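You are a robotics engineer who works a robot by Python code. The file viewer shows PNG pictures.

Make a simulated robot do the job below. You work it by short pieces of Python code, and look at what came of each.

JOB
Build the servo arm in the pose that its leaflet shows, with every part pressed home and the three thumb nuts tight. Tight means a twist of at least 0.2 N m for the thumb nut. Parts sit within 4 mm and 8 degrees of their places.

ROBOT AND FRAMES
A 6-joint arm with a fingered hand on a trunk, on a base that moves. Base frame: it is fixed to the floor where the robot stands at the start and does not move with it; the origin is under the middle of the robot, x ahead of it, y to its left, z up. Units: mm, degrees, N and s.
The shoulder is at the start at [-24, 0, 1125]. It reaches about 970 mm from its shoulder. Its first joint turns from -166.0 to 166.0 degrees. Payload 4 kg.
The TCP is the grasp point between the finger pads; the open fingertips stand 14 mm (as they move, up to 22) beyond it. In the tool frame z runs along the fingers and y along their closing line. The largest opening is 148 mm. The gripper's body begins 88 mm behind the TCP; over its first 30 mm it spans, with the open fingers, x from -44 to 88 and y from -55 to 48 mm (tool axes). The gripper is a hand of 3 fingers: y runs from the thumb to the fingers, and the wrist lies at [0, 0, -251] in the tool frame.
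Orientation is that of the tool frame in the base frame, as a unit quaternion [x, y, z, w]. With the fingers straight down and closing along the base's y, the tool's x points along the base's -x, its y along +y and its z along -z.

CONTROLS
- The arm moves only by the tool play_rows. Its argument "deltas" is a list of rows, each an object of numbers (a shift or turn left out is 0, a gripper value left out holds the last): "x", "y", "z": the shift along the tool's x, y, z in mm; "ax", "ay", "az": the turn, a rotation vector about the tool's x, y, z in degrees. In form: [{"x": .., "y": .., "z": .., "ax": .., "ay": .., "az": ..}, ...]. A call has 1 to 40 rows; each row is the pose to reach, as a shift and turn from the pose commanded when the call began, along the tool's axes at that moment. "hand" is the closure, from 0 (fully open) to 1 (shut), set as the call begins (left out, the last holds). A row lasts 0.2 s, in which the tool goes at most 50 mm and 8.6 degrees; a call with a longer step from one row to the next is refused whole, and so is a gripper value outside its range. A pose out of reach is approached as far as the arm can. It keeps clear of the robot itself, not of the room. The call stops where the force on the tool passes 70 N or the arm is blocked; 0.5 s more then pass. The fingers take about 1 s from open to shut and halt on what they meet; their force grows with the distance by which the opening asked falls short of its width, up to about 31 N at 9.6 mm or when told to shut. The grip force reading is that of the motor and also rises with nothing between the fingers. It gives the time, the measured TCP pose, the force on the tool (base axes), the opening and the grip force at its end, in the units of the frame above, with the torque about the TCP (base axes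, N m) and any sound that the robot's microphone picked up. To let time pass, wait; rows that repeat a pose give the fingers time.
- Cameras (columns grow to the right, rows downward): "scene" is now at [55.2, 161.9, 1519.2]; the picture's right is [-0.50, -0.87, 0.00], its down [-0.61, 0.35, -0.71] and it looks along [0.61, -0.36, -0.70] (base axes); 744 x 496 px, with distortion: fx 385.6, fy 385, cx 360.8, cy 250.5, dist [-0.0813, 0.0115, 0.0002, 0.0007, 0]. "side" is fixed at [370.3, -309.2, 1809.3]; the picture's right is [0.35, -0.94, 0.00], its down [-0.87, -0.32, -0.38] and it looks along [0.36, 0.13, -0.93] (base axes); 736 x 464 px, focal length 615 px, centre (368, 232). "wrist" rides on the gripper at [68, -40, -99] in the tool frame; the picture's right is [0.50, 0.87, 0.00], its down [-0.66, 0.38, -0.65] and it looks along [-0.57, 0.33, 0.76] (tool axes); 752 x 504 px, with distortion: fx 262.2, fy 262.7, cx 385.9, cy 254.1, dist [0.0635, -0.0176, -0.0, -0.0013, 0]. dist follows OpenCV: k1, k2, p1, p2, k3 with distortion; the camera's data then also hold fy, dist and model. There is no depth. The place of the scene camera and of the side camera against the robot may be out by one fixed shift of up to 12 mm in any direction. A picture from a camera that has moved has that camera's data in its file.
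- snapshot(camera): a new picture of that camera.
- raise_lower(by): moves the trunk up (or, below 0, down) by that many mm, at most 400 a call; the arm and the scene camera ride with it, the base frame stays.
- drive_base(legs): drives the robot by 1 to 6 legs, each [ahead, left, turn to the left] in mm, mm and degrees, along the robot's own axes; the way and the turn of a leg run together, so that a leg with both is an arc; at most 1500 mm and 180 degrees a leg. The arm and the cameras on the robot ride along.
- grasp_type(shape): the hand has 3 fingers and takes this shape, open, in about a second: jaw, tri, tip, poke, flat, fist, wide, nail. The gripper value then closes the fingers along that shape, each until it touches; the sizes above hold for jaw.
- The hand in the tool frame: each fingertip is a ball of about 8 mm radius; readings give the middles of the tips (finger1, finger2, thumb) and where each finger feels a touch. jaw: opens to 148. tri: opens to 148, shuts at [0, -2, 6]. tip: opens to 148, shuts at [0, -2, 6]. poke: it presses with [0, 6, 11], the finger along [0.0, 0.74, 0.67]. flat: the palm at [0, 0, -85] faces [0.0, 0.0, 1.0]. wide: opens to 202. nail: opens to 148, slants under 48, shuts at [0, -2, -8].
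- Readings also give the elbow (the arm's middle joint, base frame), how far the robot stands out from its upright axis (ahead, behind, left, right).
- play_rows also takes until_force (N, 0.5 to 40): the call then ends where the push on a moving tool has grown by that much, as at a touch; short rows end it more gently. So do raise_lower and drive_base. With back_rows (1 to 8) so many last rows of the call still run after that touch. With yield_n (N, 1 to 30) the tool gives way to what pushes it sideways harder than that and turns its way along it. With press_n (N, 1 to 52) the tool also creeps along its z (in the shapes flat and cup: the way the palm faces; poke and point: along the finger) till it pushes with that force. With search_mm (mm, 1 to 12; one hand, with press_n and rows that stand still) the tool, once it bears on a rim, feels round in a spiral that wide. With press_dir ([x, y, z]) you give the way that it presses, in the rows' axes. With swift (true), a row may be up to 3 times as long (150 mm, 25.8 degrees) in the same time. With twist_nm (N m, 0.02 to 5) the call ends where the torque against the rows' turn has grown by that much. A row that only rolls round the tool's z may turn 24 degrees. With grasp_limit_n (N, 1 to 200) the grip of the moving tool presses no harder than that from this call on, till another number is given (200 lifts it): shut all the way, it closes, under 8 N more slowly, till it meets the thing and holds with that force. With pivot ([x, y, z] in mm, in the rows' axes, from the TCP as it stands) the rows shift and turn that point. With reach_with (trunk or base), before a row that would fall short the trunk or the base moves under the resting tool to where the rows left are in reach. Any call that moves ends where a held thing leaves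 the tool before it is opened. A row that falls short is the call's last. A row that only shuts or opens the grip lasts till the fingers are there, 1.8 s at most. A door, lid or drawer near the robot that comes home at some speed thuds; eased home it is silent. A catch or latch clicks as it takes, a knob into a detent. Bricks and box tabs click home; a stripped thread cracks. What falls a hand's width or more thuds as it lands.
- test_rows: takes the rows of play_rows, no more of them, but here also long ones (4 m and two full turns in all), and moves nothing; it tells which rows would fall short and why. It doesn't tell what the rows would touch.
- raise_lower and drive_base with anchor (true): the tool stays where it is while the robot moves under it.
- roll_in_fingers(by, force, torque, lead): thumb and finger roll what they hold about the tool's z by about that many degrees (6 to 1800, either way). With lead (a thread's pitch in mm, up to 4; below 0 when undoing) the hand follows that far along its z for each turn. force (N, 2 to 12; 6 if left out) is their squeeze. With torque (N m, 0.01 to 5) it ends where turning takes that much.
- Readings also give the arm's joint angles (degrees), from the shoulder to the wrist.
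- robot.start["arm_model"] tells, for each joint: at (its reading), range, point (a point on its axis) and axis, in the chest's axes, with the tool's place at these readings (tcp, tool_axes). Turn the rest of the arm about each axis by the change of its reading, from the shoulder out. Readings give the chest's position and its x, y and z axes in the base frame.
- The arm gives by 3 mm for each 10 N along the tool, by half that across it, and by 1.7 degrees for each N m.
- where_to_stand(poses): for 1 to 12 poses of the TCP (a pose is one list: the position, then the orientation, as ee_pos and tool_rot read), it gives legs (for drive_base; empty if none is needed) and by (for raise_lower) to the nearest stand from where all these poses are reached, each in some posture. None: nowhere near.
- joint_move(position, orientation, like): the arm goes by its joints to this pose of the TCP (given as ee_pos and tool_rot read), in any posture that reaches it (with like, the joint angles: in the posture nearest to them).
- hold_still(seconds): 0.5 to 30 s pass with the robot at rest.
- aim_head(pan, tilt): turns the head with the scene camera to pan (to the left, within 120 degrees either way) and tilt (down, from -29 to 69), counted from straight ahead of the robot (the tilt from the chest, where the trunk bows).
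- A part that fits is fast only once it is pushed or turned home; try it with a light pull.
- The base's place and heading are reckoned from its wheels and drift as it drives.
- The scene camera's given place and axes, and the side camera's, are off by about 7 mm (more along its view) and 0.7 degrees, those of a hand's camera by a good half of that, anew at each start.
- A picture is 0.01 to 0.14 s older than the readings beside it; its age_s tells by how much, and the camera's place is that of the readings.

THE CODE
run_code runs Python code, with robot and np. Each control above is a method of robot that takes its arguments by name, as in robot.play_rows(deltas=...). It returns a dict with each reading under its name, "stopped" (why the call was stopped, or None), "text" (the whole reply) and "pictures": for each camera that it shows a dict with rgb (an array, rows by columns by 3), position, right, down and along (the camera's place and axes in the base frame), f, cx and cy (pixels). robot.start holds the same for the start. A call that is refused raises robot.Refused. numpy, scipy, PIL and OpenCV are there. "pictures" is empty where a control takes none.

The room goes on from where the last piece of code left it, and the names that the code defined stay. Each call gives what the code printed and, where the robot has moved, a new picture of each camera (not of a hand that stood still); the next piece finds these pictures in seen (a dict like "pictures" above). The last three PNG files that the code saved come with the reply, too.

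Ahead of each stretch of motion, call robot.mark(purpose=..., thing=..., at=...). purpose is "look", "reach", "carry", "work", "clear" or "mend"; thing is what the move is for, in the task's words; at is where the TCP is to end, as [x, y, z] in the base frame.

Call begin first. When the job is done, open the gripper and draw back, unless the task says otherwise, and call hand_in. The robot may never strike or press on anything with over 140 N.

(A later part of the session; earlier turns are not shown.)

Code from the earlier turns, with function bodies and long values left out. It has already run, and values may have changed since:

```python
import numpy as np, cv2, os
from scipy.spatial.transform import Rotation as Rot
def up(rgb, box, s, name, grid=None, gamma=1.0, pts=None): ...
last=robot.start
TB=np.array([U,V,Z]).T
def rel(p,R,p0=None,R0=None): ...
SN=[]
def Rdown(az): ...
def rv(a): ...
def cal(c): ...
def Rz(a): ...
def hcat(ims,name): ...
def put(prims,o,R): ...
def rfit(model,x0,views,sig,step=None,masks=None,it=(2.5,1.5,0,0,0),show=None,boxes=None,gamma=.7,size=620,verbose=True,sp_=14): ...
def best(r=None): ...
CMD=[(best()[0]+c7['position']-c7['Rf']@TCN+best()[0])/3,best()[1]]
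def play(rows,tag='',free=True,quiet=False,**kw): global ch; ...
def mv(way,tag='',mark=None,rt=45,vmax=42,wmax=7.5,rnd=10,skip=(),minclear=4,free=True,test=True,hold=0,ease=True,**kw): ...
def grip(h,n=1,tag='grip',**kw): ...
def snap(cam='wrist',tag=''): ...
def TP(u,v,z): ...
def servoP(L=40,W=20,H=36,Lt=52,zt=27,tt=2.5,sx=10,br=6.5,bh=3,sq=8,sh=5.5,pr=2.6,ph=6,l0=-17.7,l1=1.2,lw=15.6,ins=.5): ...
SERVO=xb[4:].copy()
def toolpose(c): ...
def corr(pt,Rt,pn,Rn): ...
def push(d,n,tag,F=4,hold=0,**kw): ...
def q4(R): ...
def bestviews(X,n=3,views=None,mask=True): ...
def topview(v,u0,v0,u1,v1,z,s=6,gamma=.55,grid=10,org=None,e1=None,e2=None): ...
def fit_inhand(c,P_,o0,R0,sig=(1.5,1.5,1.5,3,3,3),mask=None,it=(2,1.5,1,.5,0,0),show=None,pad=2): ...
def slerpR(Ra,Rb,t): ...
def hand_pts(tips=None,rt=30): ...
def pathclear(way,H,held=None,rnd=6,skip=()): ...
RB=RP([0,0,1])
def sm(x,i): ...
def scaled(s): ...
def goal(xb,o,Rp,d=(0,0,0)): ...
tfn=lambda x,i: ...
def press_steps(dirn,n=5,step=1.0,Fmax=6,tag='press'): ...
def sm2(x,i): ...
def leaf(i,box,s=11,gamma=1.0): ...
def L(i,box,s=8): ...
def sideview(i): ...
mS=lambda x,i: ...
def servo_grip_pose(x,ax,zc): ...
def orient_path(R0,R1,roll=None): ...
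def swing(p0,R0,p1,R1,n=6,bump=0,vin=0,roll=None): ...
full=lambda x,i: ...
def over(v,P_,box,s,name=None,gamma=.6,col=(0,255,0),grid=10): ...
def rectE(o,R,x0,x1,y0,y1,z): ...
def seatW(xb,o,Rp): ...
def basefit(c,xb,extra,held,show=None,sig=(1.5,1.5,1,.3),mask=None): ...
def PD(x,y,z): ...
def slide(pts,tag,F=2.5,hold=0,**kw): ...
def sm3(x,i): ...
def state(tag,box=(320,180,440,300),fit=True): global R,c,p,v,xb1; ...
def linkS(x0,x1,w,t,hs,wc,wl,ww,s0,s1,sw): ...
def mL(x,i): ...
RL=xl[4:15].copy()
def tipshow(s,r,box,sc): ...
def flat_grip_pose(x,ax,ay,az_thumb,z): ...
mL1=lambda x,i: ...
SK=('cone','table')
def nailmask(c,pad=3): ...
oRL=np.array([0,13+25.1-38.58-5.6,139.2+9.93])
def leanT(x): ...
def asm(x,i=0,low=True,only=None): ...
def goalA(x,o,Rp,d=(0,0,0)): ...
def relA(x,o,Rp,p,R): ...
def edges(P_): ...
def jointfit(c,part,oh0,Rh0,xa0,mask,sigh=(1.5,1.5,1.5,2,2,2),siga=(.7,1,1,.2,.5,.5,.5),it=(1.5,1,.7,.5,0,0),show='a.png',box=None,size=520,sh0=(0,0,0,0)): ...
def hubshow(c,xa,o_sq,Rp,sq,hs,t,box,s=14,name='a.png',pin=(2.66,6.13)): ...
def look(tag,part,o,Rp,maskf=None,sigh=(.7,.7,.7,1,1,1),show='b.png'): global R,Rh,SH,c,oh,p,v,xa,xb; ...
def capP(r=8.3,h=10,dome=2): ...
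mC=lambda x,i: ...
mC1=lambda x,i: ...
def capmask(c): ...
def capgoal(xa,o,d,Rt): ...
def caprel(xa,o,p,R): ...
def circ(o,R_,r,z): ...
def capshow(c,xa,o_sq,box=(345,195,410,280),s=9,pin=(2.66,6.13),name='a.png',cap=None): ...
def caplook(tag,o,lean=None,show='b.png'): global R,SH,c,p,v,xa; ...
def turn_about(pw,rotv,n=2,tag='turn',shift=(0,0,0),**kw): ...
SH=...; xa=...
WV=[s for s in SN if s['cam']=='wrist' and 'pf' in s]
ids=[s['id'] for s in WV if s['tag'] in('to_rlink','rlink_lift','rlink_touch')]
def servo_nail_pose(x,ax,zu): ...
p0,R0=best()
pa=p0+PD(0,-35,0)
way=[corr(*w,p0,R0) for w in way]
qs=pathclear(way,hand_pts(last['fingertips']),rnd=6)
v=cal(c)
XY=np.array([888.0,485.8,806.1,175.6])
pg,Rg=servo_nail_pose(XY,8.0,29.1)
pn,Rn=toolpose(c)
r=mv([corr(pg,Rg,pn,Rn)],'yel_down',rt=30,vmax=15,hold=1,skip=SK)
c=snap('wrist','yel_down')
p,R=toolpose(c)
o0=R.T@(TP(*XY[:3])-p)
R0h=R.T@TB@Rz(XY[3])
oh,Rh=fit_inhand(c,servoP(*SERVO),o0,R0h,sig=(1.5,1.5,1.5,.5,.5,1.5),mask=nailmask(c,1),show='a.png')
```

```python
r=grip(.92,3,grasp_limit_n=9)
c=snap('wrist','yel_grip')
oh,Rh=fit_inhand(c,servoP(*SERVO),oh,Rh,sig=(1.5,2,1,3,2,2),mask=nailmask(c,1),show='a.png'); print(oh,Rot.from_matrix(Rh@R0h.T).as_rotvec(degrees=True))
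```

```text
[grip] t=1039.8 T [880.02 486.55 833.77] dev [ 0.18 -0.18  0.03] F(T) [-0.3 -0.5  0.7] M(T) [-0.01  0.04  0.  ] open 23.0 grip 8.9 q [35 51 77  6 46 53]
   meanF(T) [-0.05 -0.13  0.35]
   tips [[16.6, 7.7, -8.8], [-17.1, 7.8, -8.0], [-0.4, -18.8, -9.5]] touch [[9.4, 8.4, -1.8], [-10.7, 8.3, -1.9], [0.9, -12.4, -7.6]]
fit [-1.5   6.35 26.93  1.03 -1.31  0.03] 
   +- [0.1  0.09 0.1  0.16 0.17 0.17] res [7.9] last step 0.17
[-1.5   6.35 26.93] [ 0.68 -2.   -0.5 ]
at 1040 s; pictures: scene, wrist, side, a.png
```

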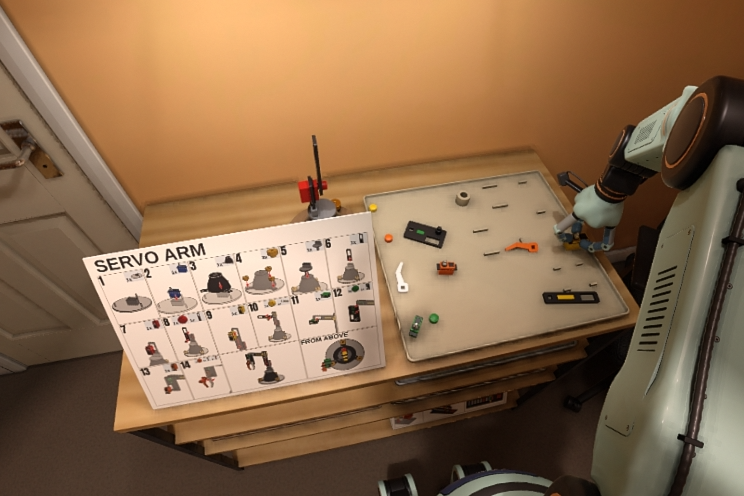

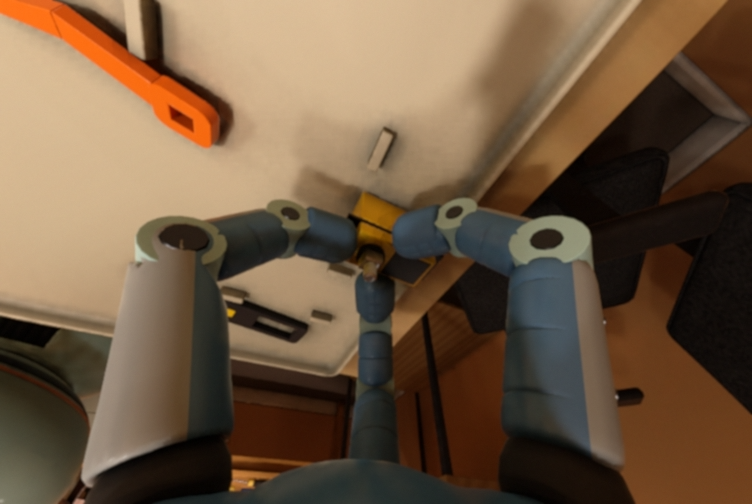

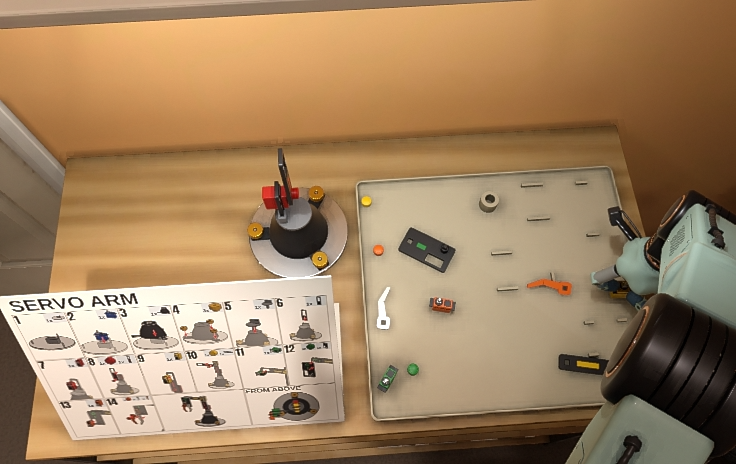

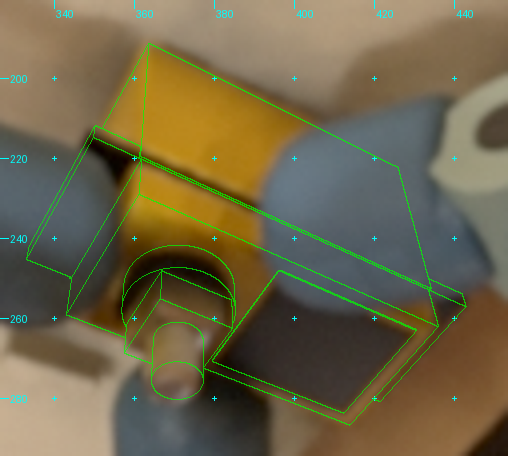

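```python
oYS=oRL+[0,25.1,RL[5]]; print(oYS)
xa[4:7]=[-.2,0,0]; xa[3]=90.8; xb=xa[:4].copy()
robot.mark(purpose='carry',thing='yellow servo',at=[float(x) for x in goalA(xa,oYS,RB)[0]])
r=push([0,0,28],4,'yel_lift',F=0); print(r['fingertips'],r.get('touch'))
c=snap('wrist','yel_lift')
oh,Rh=fit_inhand(c,servoP(*SERVO),oh,Rh,sig=(1.5,2,1,3,2,2),mask=nailmask(c,1),show='a.png'); print(oh,Rot.from_matrix(Rh@R0h.T).as_rotvec(degrees=True))
p1,R1=goalA(xa,oYS,RB,(0,-65,0)); p2,R2=goalA(xa,oYS,RB,(0,-37,0))
p0,R0=best()
way=[corr(*w,p0,R0) for w in swing(p0,R0,p1,R1,7,bump=15)+[(p2,R2)]]
qs=pathclear(way,hand_pts(last['fingertips']),put(servoP(*SERVO),oh,Rh),rnd=10); print(np.round(qs)[::4])
```

```text
[  0.    19.02 233.71]
[yel_lift] t=1041.1 T [879.7  487.35 861.79] dev [-0.14  0.62  0.05] F(T) [-0.3  0.4 -0.7] M(T) [ 0.01 -0.   -0.04] open 22.9 grip 9.0 q [35 48 77  6 48 53]
[[16.6, 7.7, -8.8], [-17.1, 7.8, -8.0], [-0.4, -18.8, -9.5]] [[9.6, 8.0, -2.3], [-11.8, 9.0, -2.5], [-0.7, -12.8, -6.9]]
fit [-1.7   5.84 26.76  0.53 -0.66  0.27] 
   +- [0.1  0.11 0.1  0.18 0.19 0.19] res [8.7] last step 0.21
[-1.7   5.84 26.76] [ 1.22 -2.65 -0.23]
tilt 89 roll -2
hand [412, 396, 381, 366, 350, 334, 319, 305, 292, 278, 265, 254, 239, 221, 202, 184, 164, 144, 125, 106, 89, 72, 49, 39]
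floor [866, 874, 882, 890, 898, 906, 914, 922, 930, 937, 945, 953, 960, 968, 975, 981, 988, 994, 1001, 1006, 1010, 1001, 995, 995]
part [439, 418, 395, 373, 352, 331, 310, 291, 273, 256, 240, 227, 215, 203, 181, 159, 140, 121, 100, 81, 63, 45, 23, 13]
part low [838, 846, 853, 860, 868, 875, 883, 890, 898, 906, 914, 922, 930, 939, 947, 956, 965, 975, 985, 996, 1006, 1015, 1018, 1018]
rows 24 ikerr 0.0 maxdq 5.1 qend [ 9. 57.  0. 66. 83. 98. 49.] {'leaflet': (121, 12, 23), 'table': (52, 17, 0), 'wall': (103, 31, 22)}
[[34. 48.  0. 77.  8. 50. 52.]
 [31. 45.  0. 77. 19. 61. 49.]
 [27. 44.  0. 77. 30. 70. 48.]
 [23. 45.  0. 75. 42. 79. 48.]
 [19. 48.  0. 73. 56. 87. 48.]
 [14. 55.  0. 67. 75. 97. 49.]]
at 1041 s; pictures: scene, wrist, side, a.png
```

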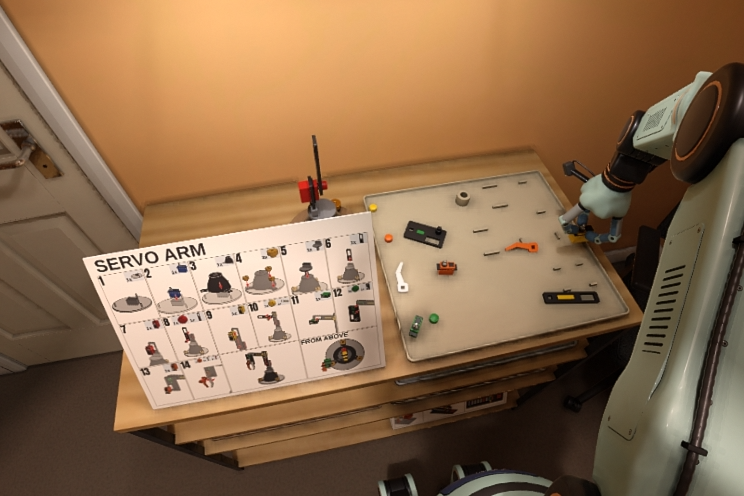

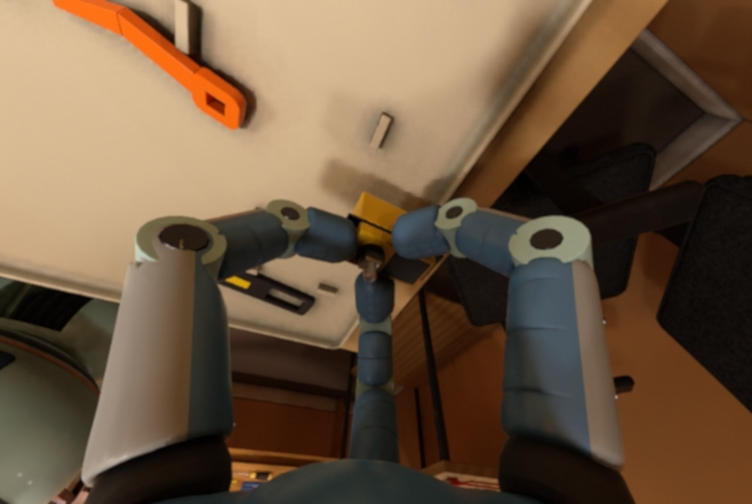

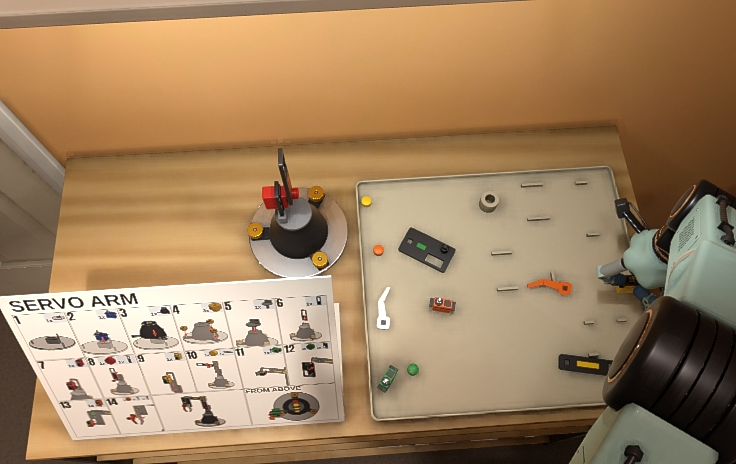

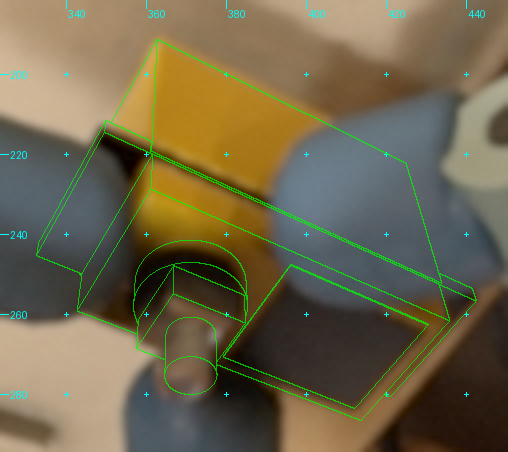

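```python
r=mv(way,'yel_carry',rt=20,vmax=36,wmax=6.5,hold=1,skip=SK); print(r['fingertips'],r.get('touch'))
nm1=lambda c:nailmask(c,1)
e,a=look('yel_carry',servoP(*SERVO),oYS,RB,maskf=nm1,sigh=(1,1.5,.6,3,2,2))
print(oh,Rot.from_matrix(Rh@R0h.T).as_rotvec(degrees=True))
def winshow(c,xa,oW,Rp,win,body,box,s=13,name='a.png',outer=None):
    v=cal(c); p,R=toolpose(c); oo,R_=leanT(xa); ow,Rw=oo+R_@oW,R_@Rp; os_,Rs_=p+R@oh,R@Rh
    E=[rectE(ow,Rw,-win[0]/2,win[0]/2,-win[1]/2,win[1]/2,0),rectE(os_,Rs_,-body[0]/2,body[0]/2,-body[1]/2,body[1]/2,0)]
    if outer: E.append(rectE(ow,Rw,*outer,0))
    hcat([over(v,E,box,s),over(v,[],box,s)],name)
oYW=oRL+[0,0,RL[5]]
winshow(c,xa,oYW,RB,RL[6:8],SERVO[:2],(340,155,420,225),10,outer=(-98,RL[1]-RL[5],-RL[2]/2,RL[2]/2))
```

```text
[yel_carry] t=1045.3 T [ 391.73  638.22 1049.76] dev [-0.16 -1.6  -0.54] F(T) [ 0.1 -1.  -0.8] M(T) [-0.01  0.   -0.01] open 22.3 grip 9.3 q [ 9 57 67 83 98 48]
[[16.0, 7.5, -7.3], [-17.1, 7.8, -8.0], [-0.4, -18.8, -9.5]] [[8.8, 8.2, -2.1], [-11.3, 9.8, -2.2], [0.9, -12.7, -4.9]]
fit [ -1.33   6.67  27.69  -1.98   0.98  -0.48 348.59 639.83 810.81  90.62  -0.26  -0.25  -0.69  -3.08   1.66  -2.91   2.28] 
   +- [0.12 0.08 0.08 0.14 0.2  0.2  0.11 0.12 0.08 0.15 0.06 0.08 0.17 0.13 0.15 0.15 0.2 ] res [15.2, 18.4, 18.8] last step 0.21
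part minus seat (XYZ) [ -0.79 -35.34  -1.72] turn [-1.8 -0.4  0.2]
[-1.33  6.67 27.69] [-0.77 -1.67 -0.68]
at 1045 s; pictures: scene, wrist, side, b.png, a.png
```

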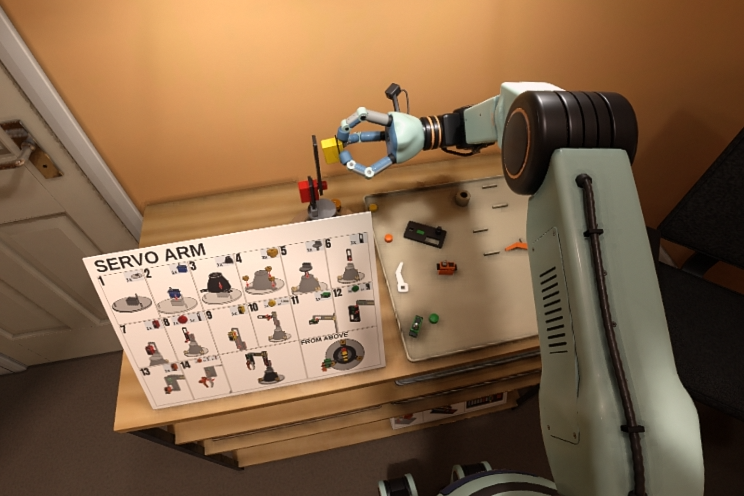

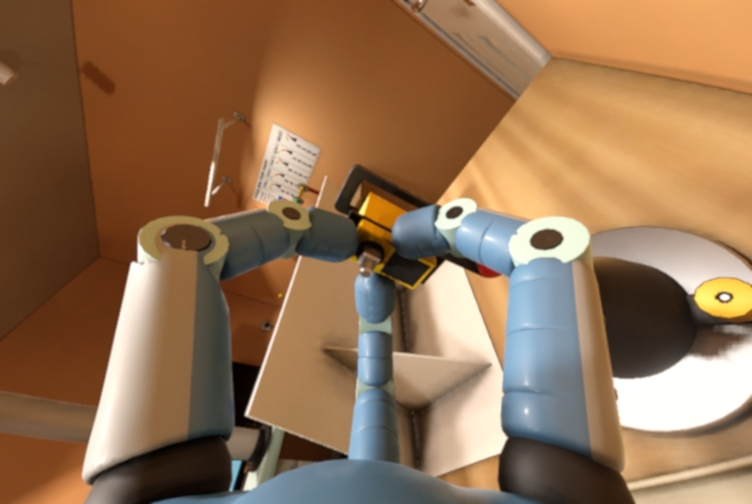

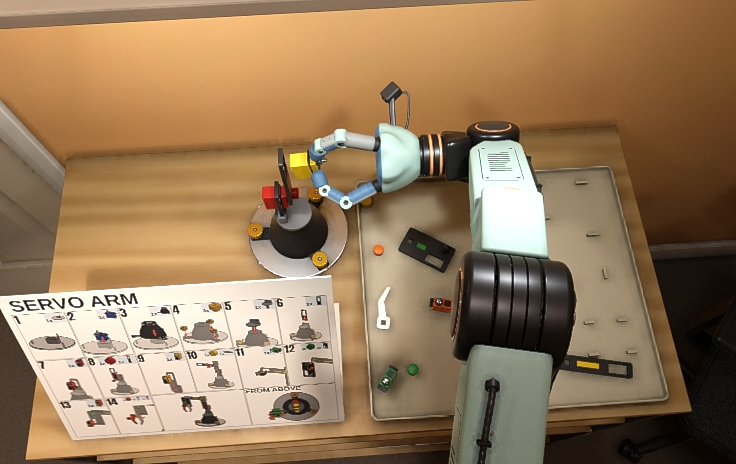

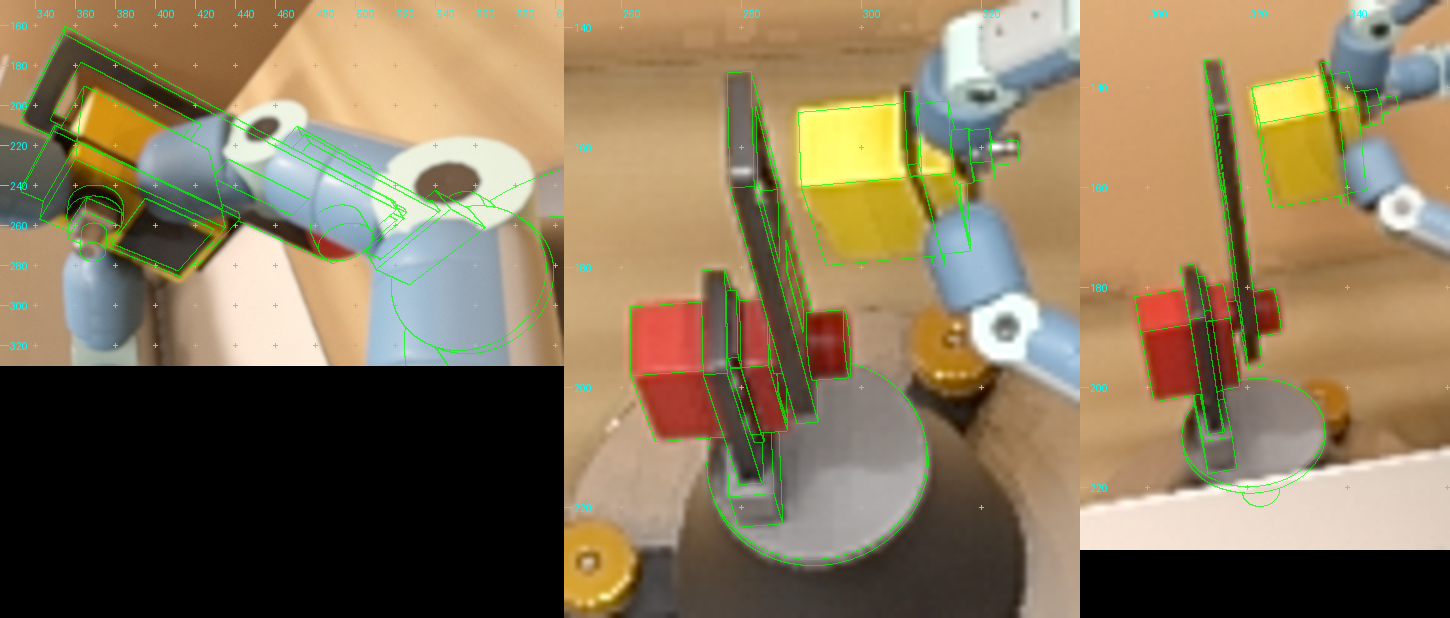

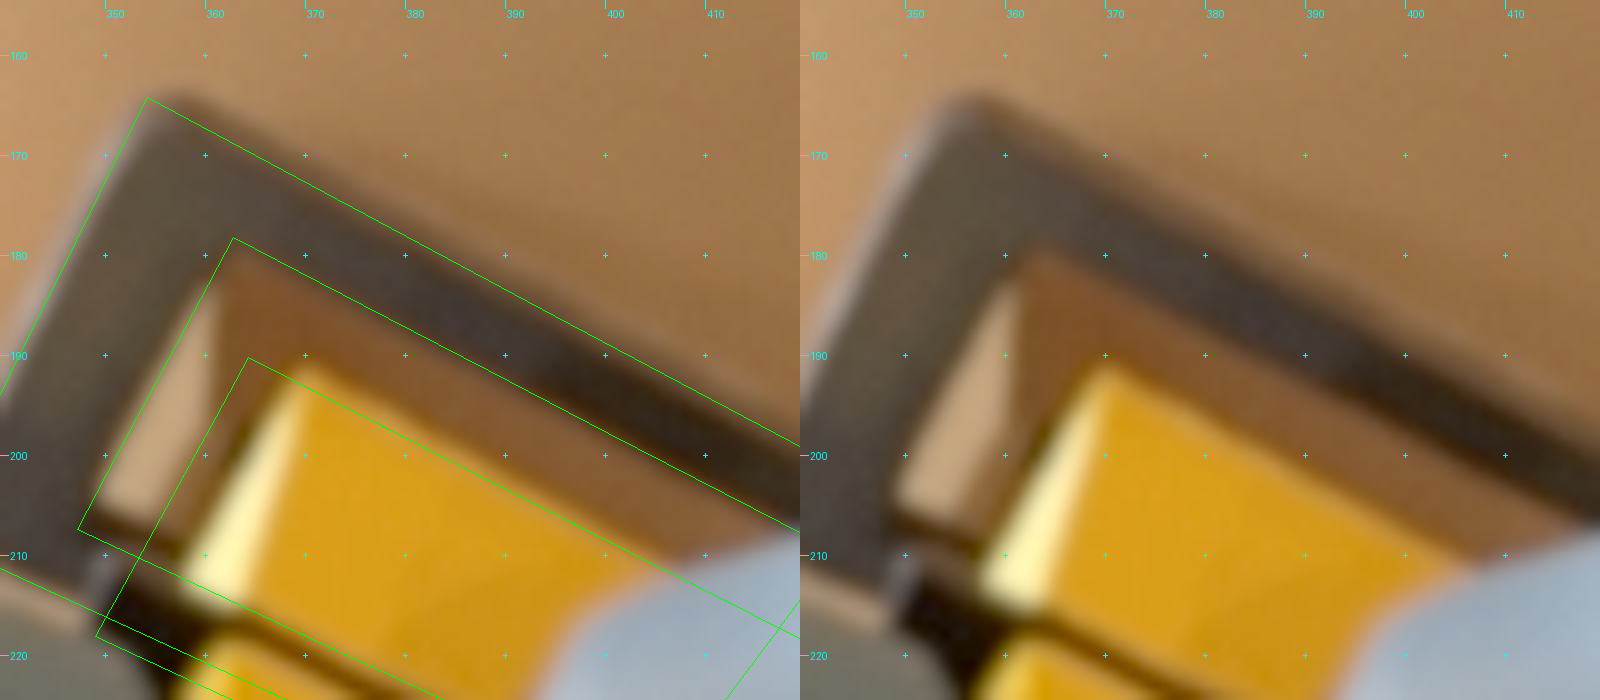

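```python
up(c['rgb'],(335,180,455,300),9,'c.png',grid=10,gamma=.6)
Rt_=rv([-6,0,0])@Rh; piv=np.array([0,8,-2.]); ot=piv+rv([-6,0,0])@(oh-piv)
o1,R1,xa3,SH3=jointfit(c,servoP(*SERVO),ot,Rt_,xa,nm1(c),sigh=(1.5,2,1,4,3,3),it=(2.5,2,1.5,1,.5,0,0),sh0=SH,size=640,show='b.png')
oh,Rh,xa,SH=o1,R1,xa3,SH3
print(oh,Rot.from_matrix(Rh@R0h.T).as_rotvec(degrees=True)); relA(xa,oYS,RB,p,R)
print('top edge at thumb',oh+Rh@[19.6,0,34.6],'tab top',oh+Rh@[22,0,27.7],'side top edge',oh+Rh@[-1,9.5,34.6])
winshow(c,xa,oYW,RB,RL[6:8],SERVO[:2],(340,155,420,225),10,outer=(-98,RL[1]-RL[5],-RL[2]/2,RL[2]/2))
```

```text
fit [ -0.75   9.59  27.     1.2    0.41  -0.25 348.35 639.59 810.48  90.58  -0.48  -0.32  -1.01  -2.4    1.07  -2.33   1.54] 
   +- [0.07 0.04 0.05 0.09 0.12 0.11 0.09 0.12 0.07 0.14 0.06 0.07 0.16 0.11 0.13 0.13 0.18] res [11.6, 16.5, 18.2] last step 0.13
[-0.75  9.59 27.  ] [-5.57 -1.28 -0.84]
part minus seat (XYZ) [  0.35 -36.87  -4.44] turn [-6.4 -0.5  0.1]
top edge at thumb [ -0.32 -13.23  -5.56] tab top [ -0.53 -14.96   1.53] side top edge [-9.42  7.44 -7.76]
at 1045 s; pictures: c.png, b.png, a.png
```

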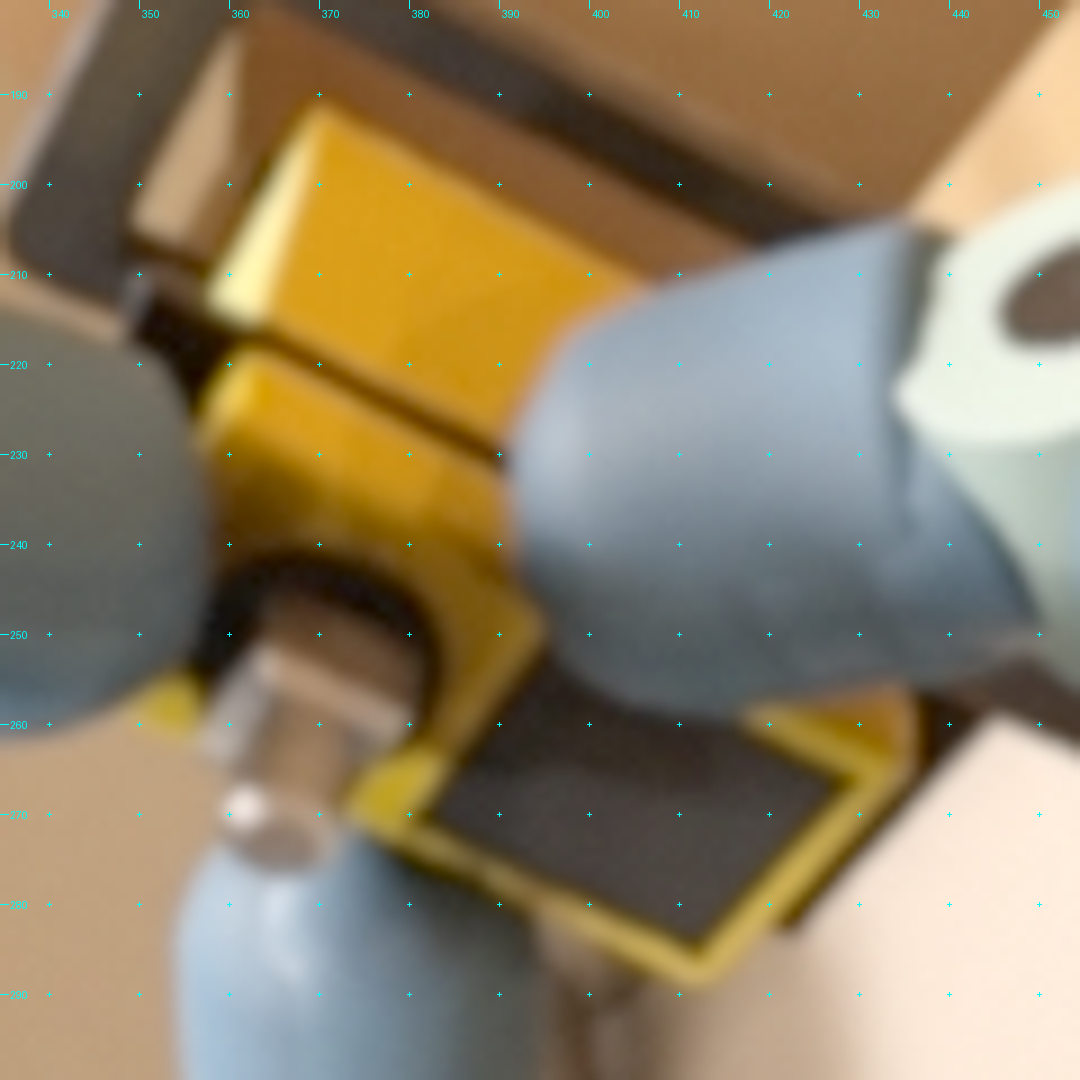

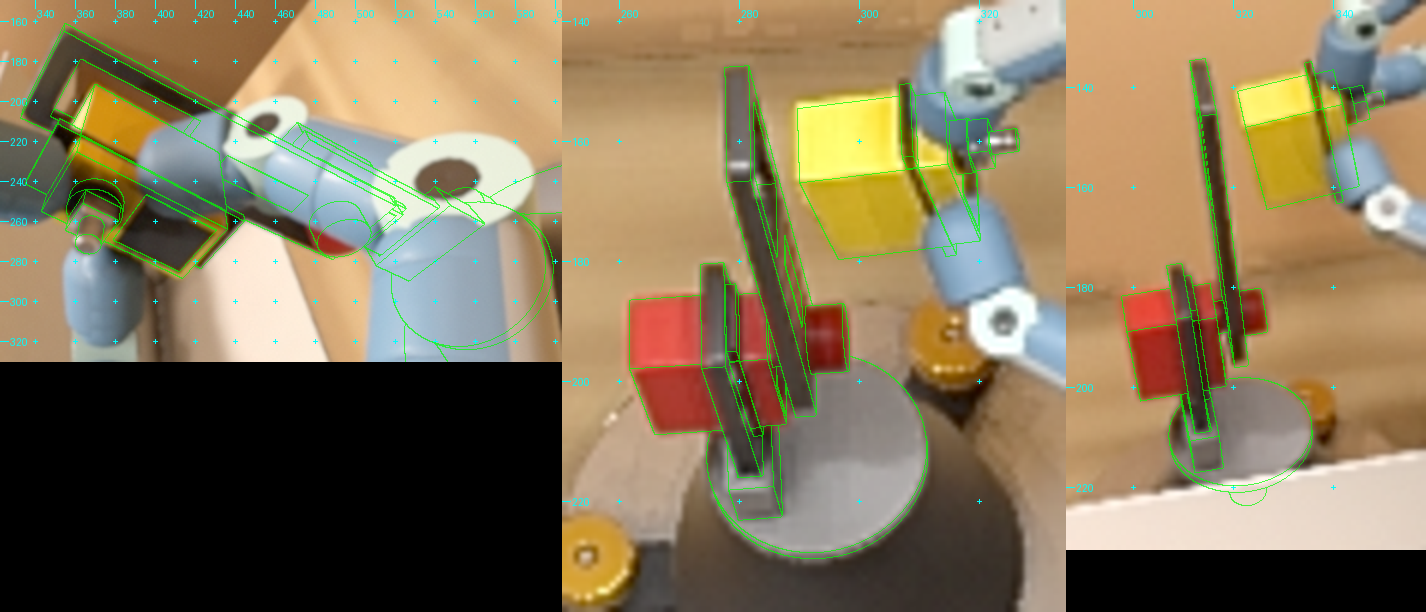

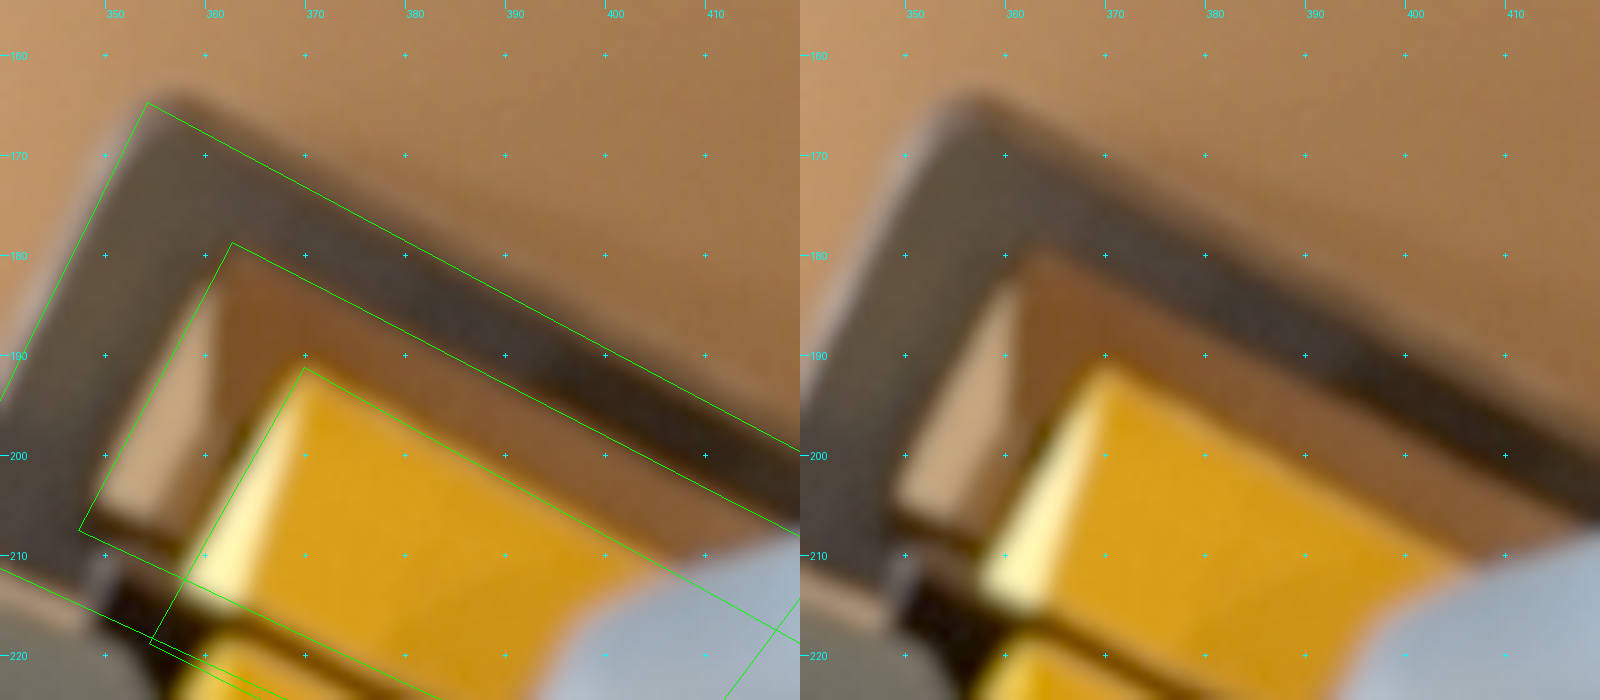

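```python
xb=xa[:4].copy(); pn,Rn=toolpose(c)
wa=corr(*goalA(xa,oYS,RB,(0,-31,0)),pn,Rn); wb=corr(*goalA(xa,oYS,RB,(0,-26.8,0)),pn,Rn)
rows=[rel((CMD[0]+wa[0])/2,slerpR(CMD[1],wa[1],.5),*CMD),rel(*wa,*CMD),rel((wa[0]+wb[0])/2,wb[1],*CMD),rel(*wb,*CMD),rel(*wb,*CMD)]
r=play(rows,'yel_in',free=False); print(r['fingertips'],r.get('touch'))
e,a=look('yel_in',servoP(*SERVO),oYS,RB,maskf=nm1,sigh=(.6,1,.4,2,1,1))
print(oh,Rot.from_matrix(Rh@R0h.T).as_rotvec(degrees=True))
winshow(c,xa,oYW,RB,RL[6:8],SERVO[:2],(345,170,405,225),13,outer=(-98,RL[1]-RL[5],-RL[2]/2,RL[2]/2))
```

```text
[yel_in] t=1046.4 T [ 382.06  638.92 1050.32] dev [-0.65 -0.13 -1.1 ] F(T) [-0.1 -0.5  0. ] M(T) [ 0.01  0.03 -0.01] open 22.2 grip 9.3 q [  8  59  67  88 101  48]
[[15.7, 6.3, -8.4], [-17.1, 7.8, -8.0], [0.1, -18.5, -9.2]] [[9.1, 9.2, -1.9], [-11.2, 10.3, -1.8], [0.3, -12.3, -3.5]]
fit [ -0.74   9.96  26.96  -0.58   0.11  -0.16 347.85 639.21 809.99  90.66  -0.59  -0.02  -1.68  -1.81   0.65  -1.64   1.06] 
   +- [0.08 0.05 0.05 0.1  0.13 0.11 0.06 0.05 0.07 0.06 0.04 0.04 0.08 0.1  0.13 0.14 0.2 ] res [10.9, 15.4, 19.6] last step 0.05
part minus seat (XYZ) [  0.71 -27.05  -0.98] turn [-0.7 -0.2  0.1]
[-0.74  9.96 26.96] [-6.15 -1.17 -0.98]
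at 1046 s; pictures: scene, wrist, side, b.png, a.png
```

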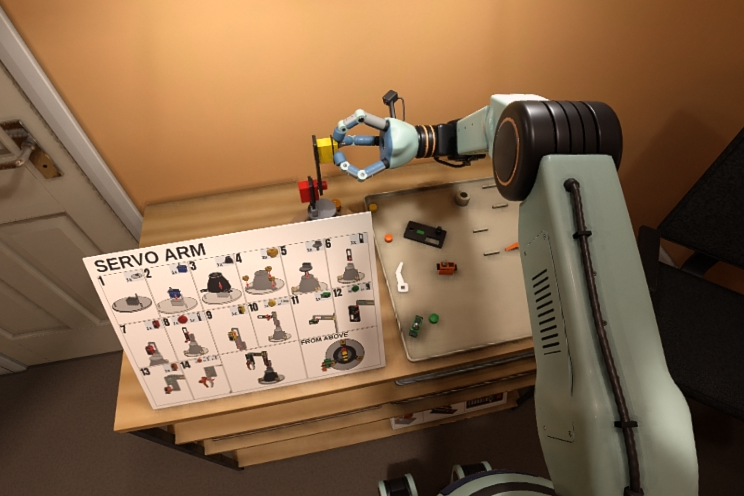

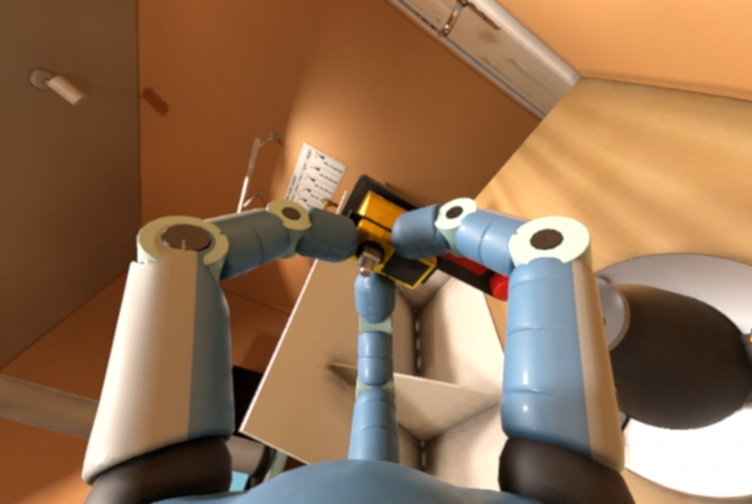

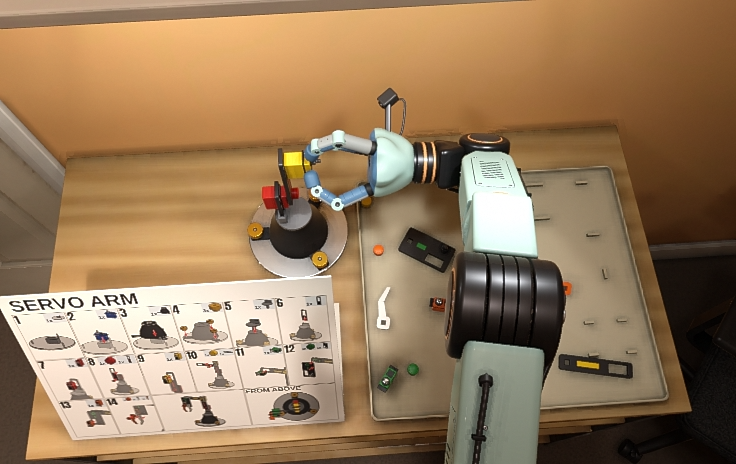

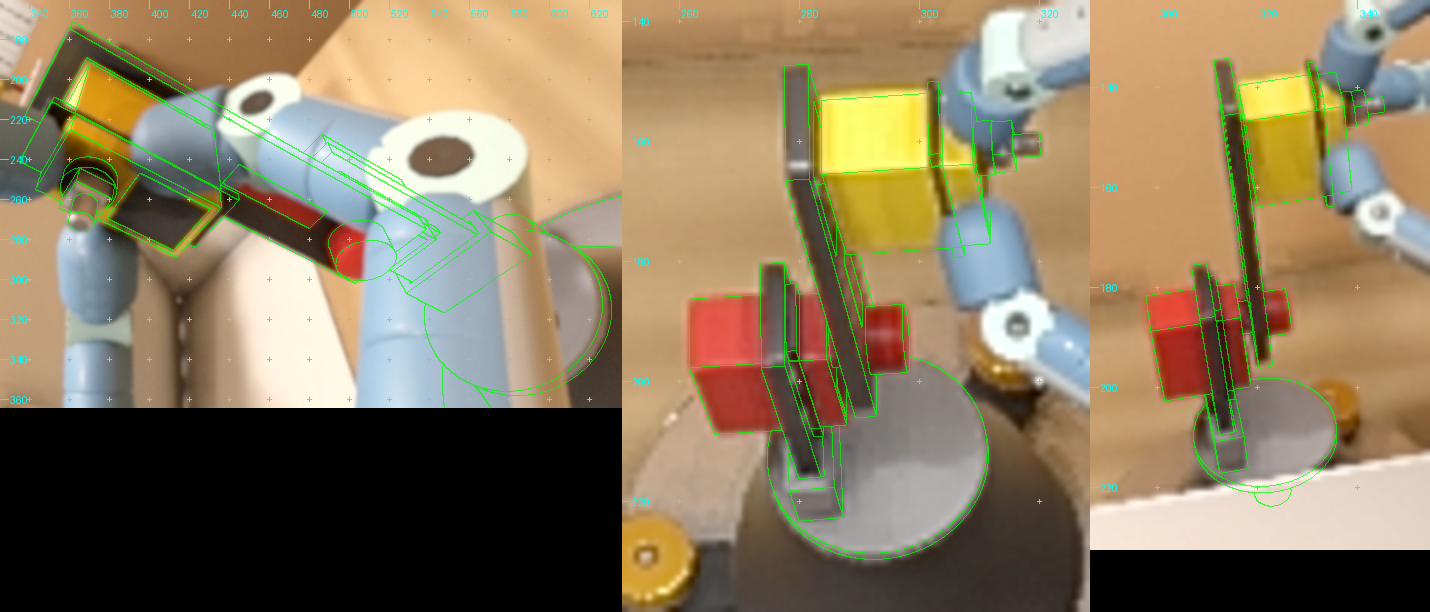

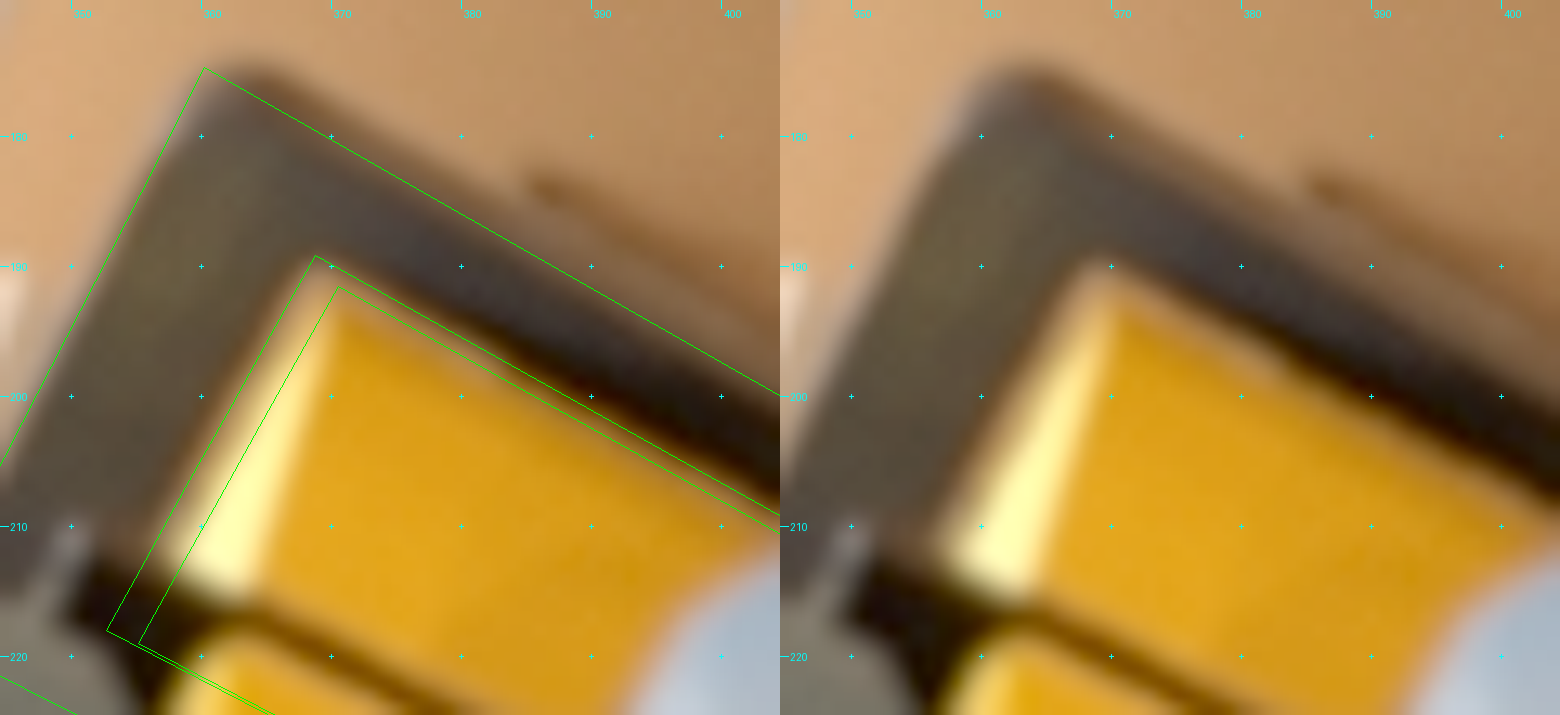

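```python
xb=np.r_[xa[:3],xa[3]+xa[6]]
r=slide([(-.55,.3,.8),(-.55,.8,.8)]+[(-.55,y,.8) for y in (1.6,2.4,3.2,4.2,5.5,7,8.5,10)],'yel_in2',F=2.0); print(r['fingertips'],r.get('touch'))
e,a=look('yel_in2',servoP(*SERVO),oYS,RB,maskf=nm1,sigh=(.6,1,.4,2,1,1))
print(oh,Rot.from_matrix(Rh@R0h.T).as_rotvec(degrees=True))
```

```text
[yel_in2] t=1048.9 T [ 371.77  638.46 1052.09] dev [-0.93 -0.22 -0.13] F(T) [ 0.3  0.2 -1. ] M(T) [-0.01 -0.03  0.  ] open 22.3 grip 6.3 q [  7  59  68  88 100  47]
   went (plate XYZ) [-0.6 10.3  1.8]
[[15.7, 6.3, -8.4], [-17.1, 7.8, -8.0], [0.8, -18.6, -10.2]] [[10.3, 8.0, -1.7], [-11.0, 8.1, -1.9], [3.8, -14.1, -3.4]]
fit [ -0.89   9.66  26.74  -0.13   0.09   0.47 346.84 638.45 810.19  90.5   -1.84   0.48  -1.43  -1.54   0.26  -1.61   0.8 ] 
   +- [0.08 0.04 0.05 0.08 0.13 0.09 0.06 0.07 0.07 0.12 0.05 0.05 0.13 0.12 0.14 0.13 0.2 ] res [9.9, 17.5, 20.1] last step 0.21
part minus seat (XYZ) [ -0.44 -21.31   0.64] turn [ 0.4 -0.1  0. ]
[-0.89  9.66 26.74] [-6.28 -1.11 -0.51]
at 1049 s; pictures: scene, wrist, side, b.png
```

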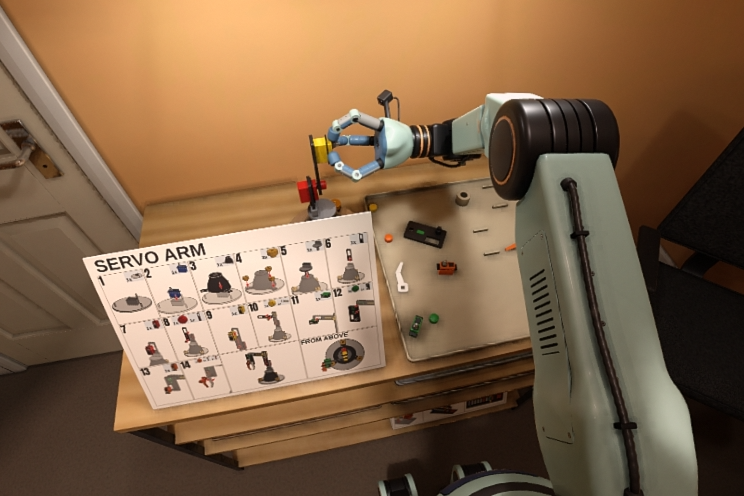

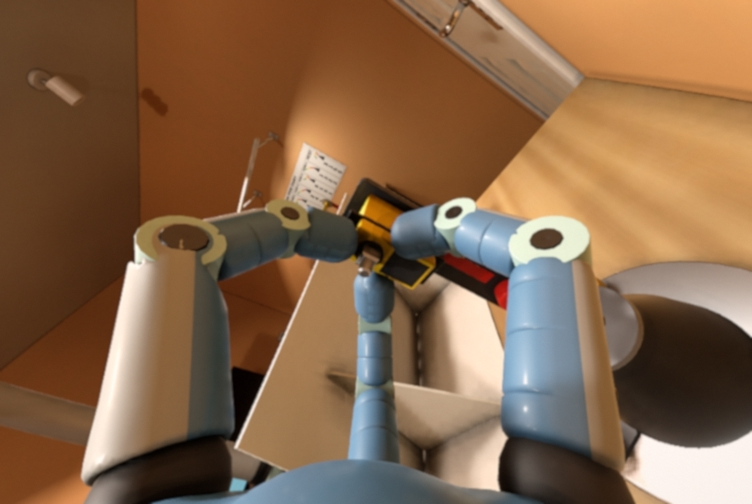

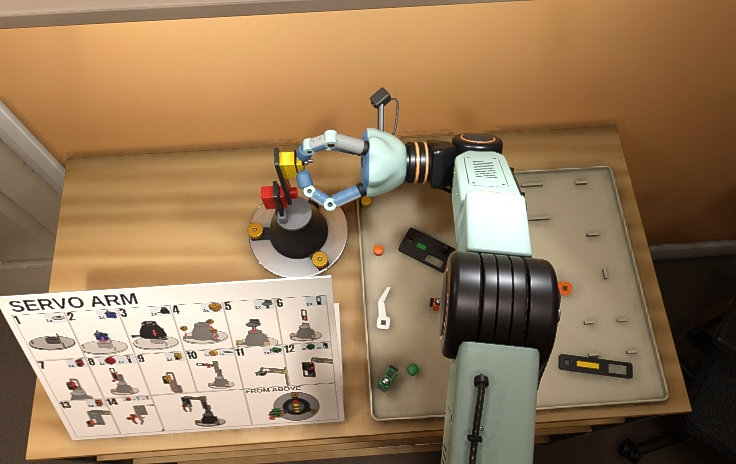

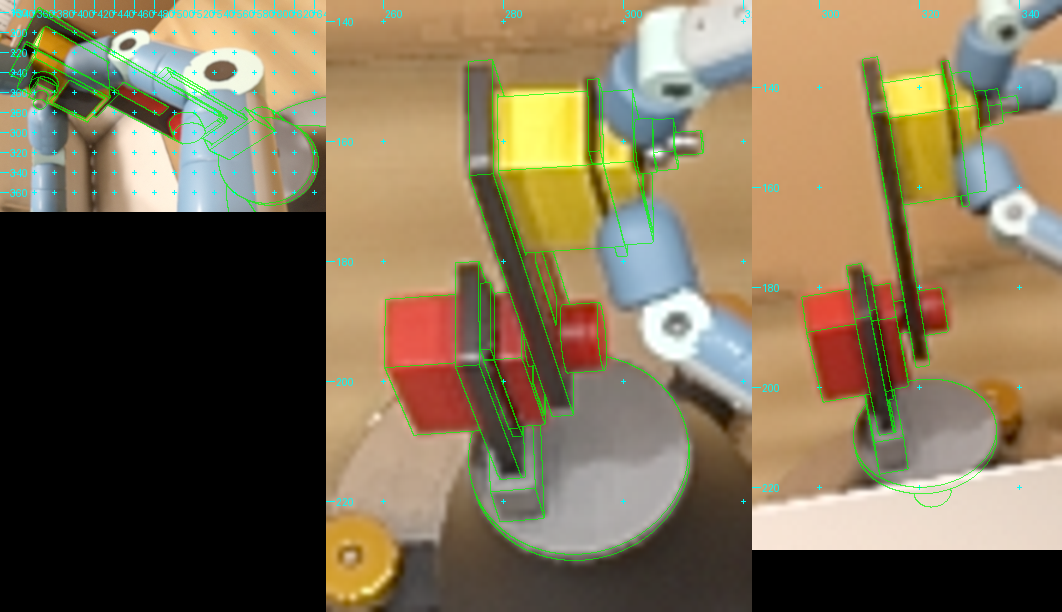

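```python
def glide(pts,rot,tag,F=2.2,pw=None,**kw):
    """like slide, with a turn (plate axes, degrees) spread over the rows about the point pw"""
    pm,Rm=best(); pw=(pm if pw is None else pw)+CMD[0]-pm; rows=[]; n=len(pts); L=np.linalg.norm(pts[-1])
    for q in pts:
        Q=rv(PD(*rot)*min(1,np.linalg.norm(q)/L*1.5)); rows.append(rel(pw+Q@(CMD[0]-pw)+PD(*q),Q@CMD[1],*CMD))
    if F: kw['until_force']=F
    p0=best()[0]; r=play(rows,tag,free=False,**kw); print('   went (plate XYZ)',((TB@Rz(xb[3])).T@(best()[0]-p0)).round(1),r['fingertips'],r.get('touch')); return r
ys=[1.5,3.5,6,8.5,11,13.5,16,18,19.5,20.7,21.7,22.6,23.4,24.2]
r=glide([(.3,y,-.4-.033*y) for y in ys],(-1.2,0,0),'yel_in3',F=2.0,pw=p+R@(oh+Rh@[0,0,12]))
e,a=look('yel_in3',servoP(*SERVO),oYS,RB,maskf=nm1,sigh=(.6,1,.8,3,1,1))
print(oh,Rot.from_matrix(Rh@R0h.T).as_rotvec(degrees=True))
```

```text
[yel_in3] t=1050.1 T [ 369.13  638.9  1051.04] dev [20.77  0.14 -0.3 ] F(T) [-1.   0.2  0.3] M(T) [-0.    0.01 -0.02] open 22.6 grip 6.6 q [  7  58  68  88 100  47]
   STOP: stopped in row 3: the force on the tool changed by as much as was asked; the commanded pose now lies on the row's line, as far along as the tool got
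   went (plate XYZ) [ 0.5  2.6 -1.1] [[15.7, 6.3, -8.4], [-17.1, 7.8, -8.0], [0.8, -18.6, -10.2]] [[9.7, 7.3, -1.9], [-10.9, 9.2, -2.8], [1.7, -14.8, -2.6]]
fit [ -1.    10.12  26.83  -0.88  -0.25  -0.17 346.45 638.93 809.75  90.33  -0.6    0.33  -1.57  -0.98   0.51  -1.06   0.82] 
   +- [0.08 0.05 0.04 0.09 0.12 0.1  0.05 0.08 0.06 0.13 0.05 0.05 0.13 0.11 0.15 0.14 0.2 ] res [10.8, 18.3, 19.9] last step 0.08
part minus seat (XYZ) [ -0.42 -15.92  -0.24] turn [-1.7 -0.2  0.6]
[-1.   10.12 26.83] [-7.16 -1.35 -0.68]
at 1050 s; pictures: scene, wrist, side, b.png
```

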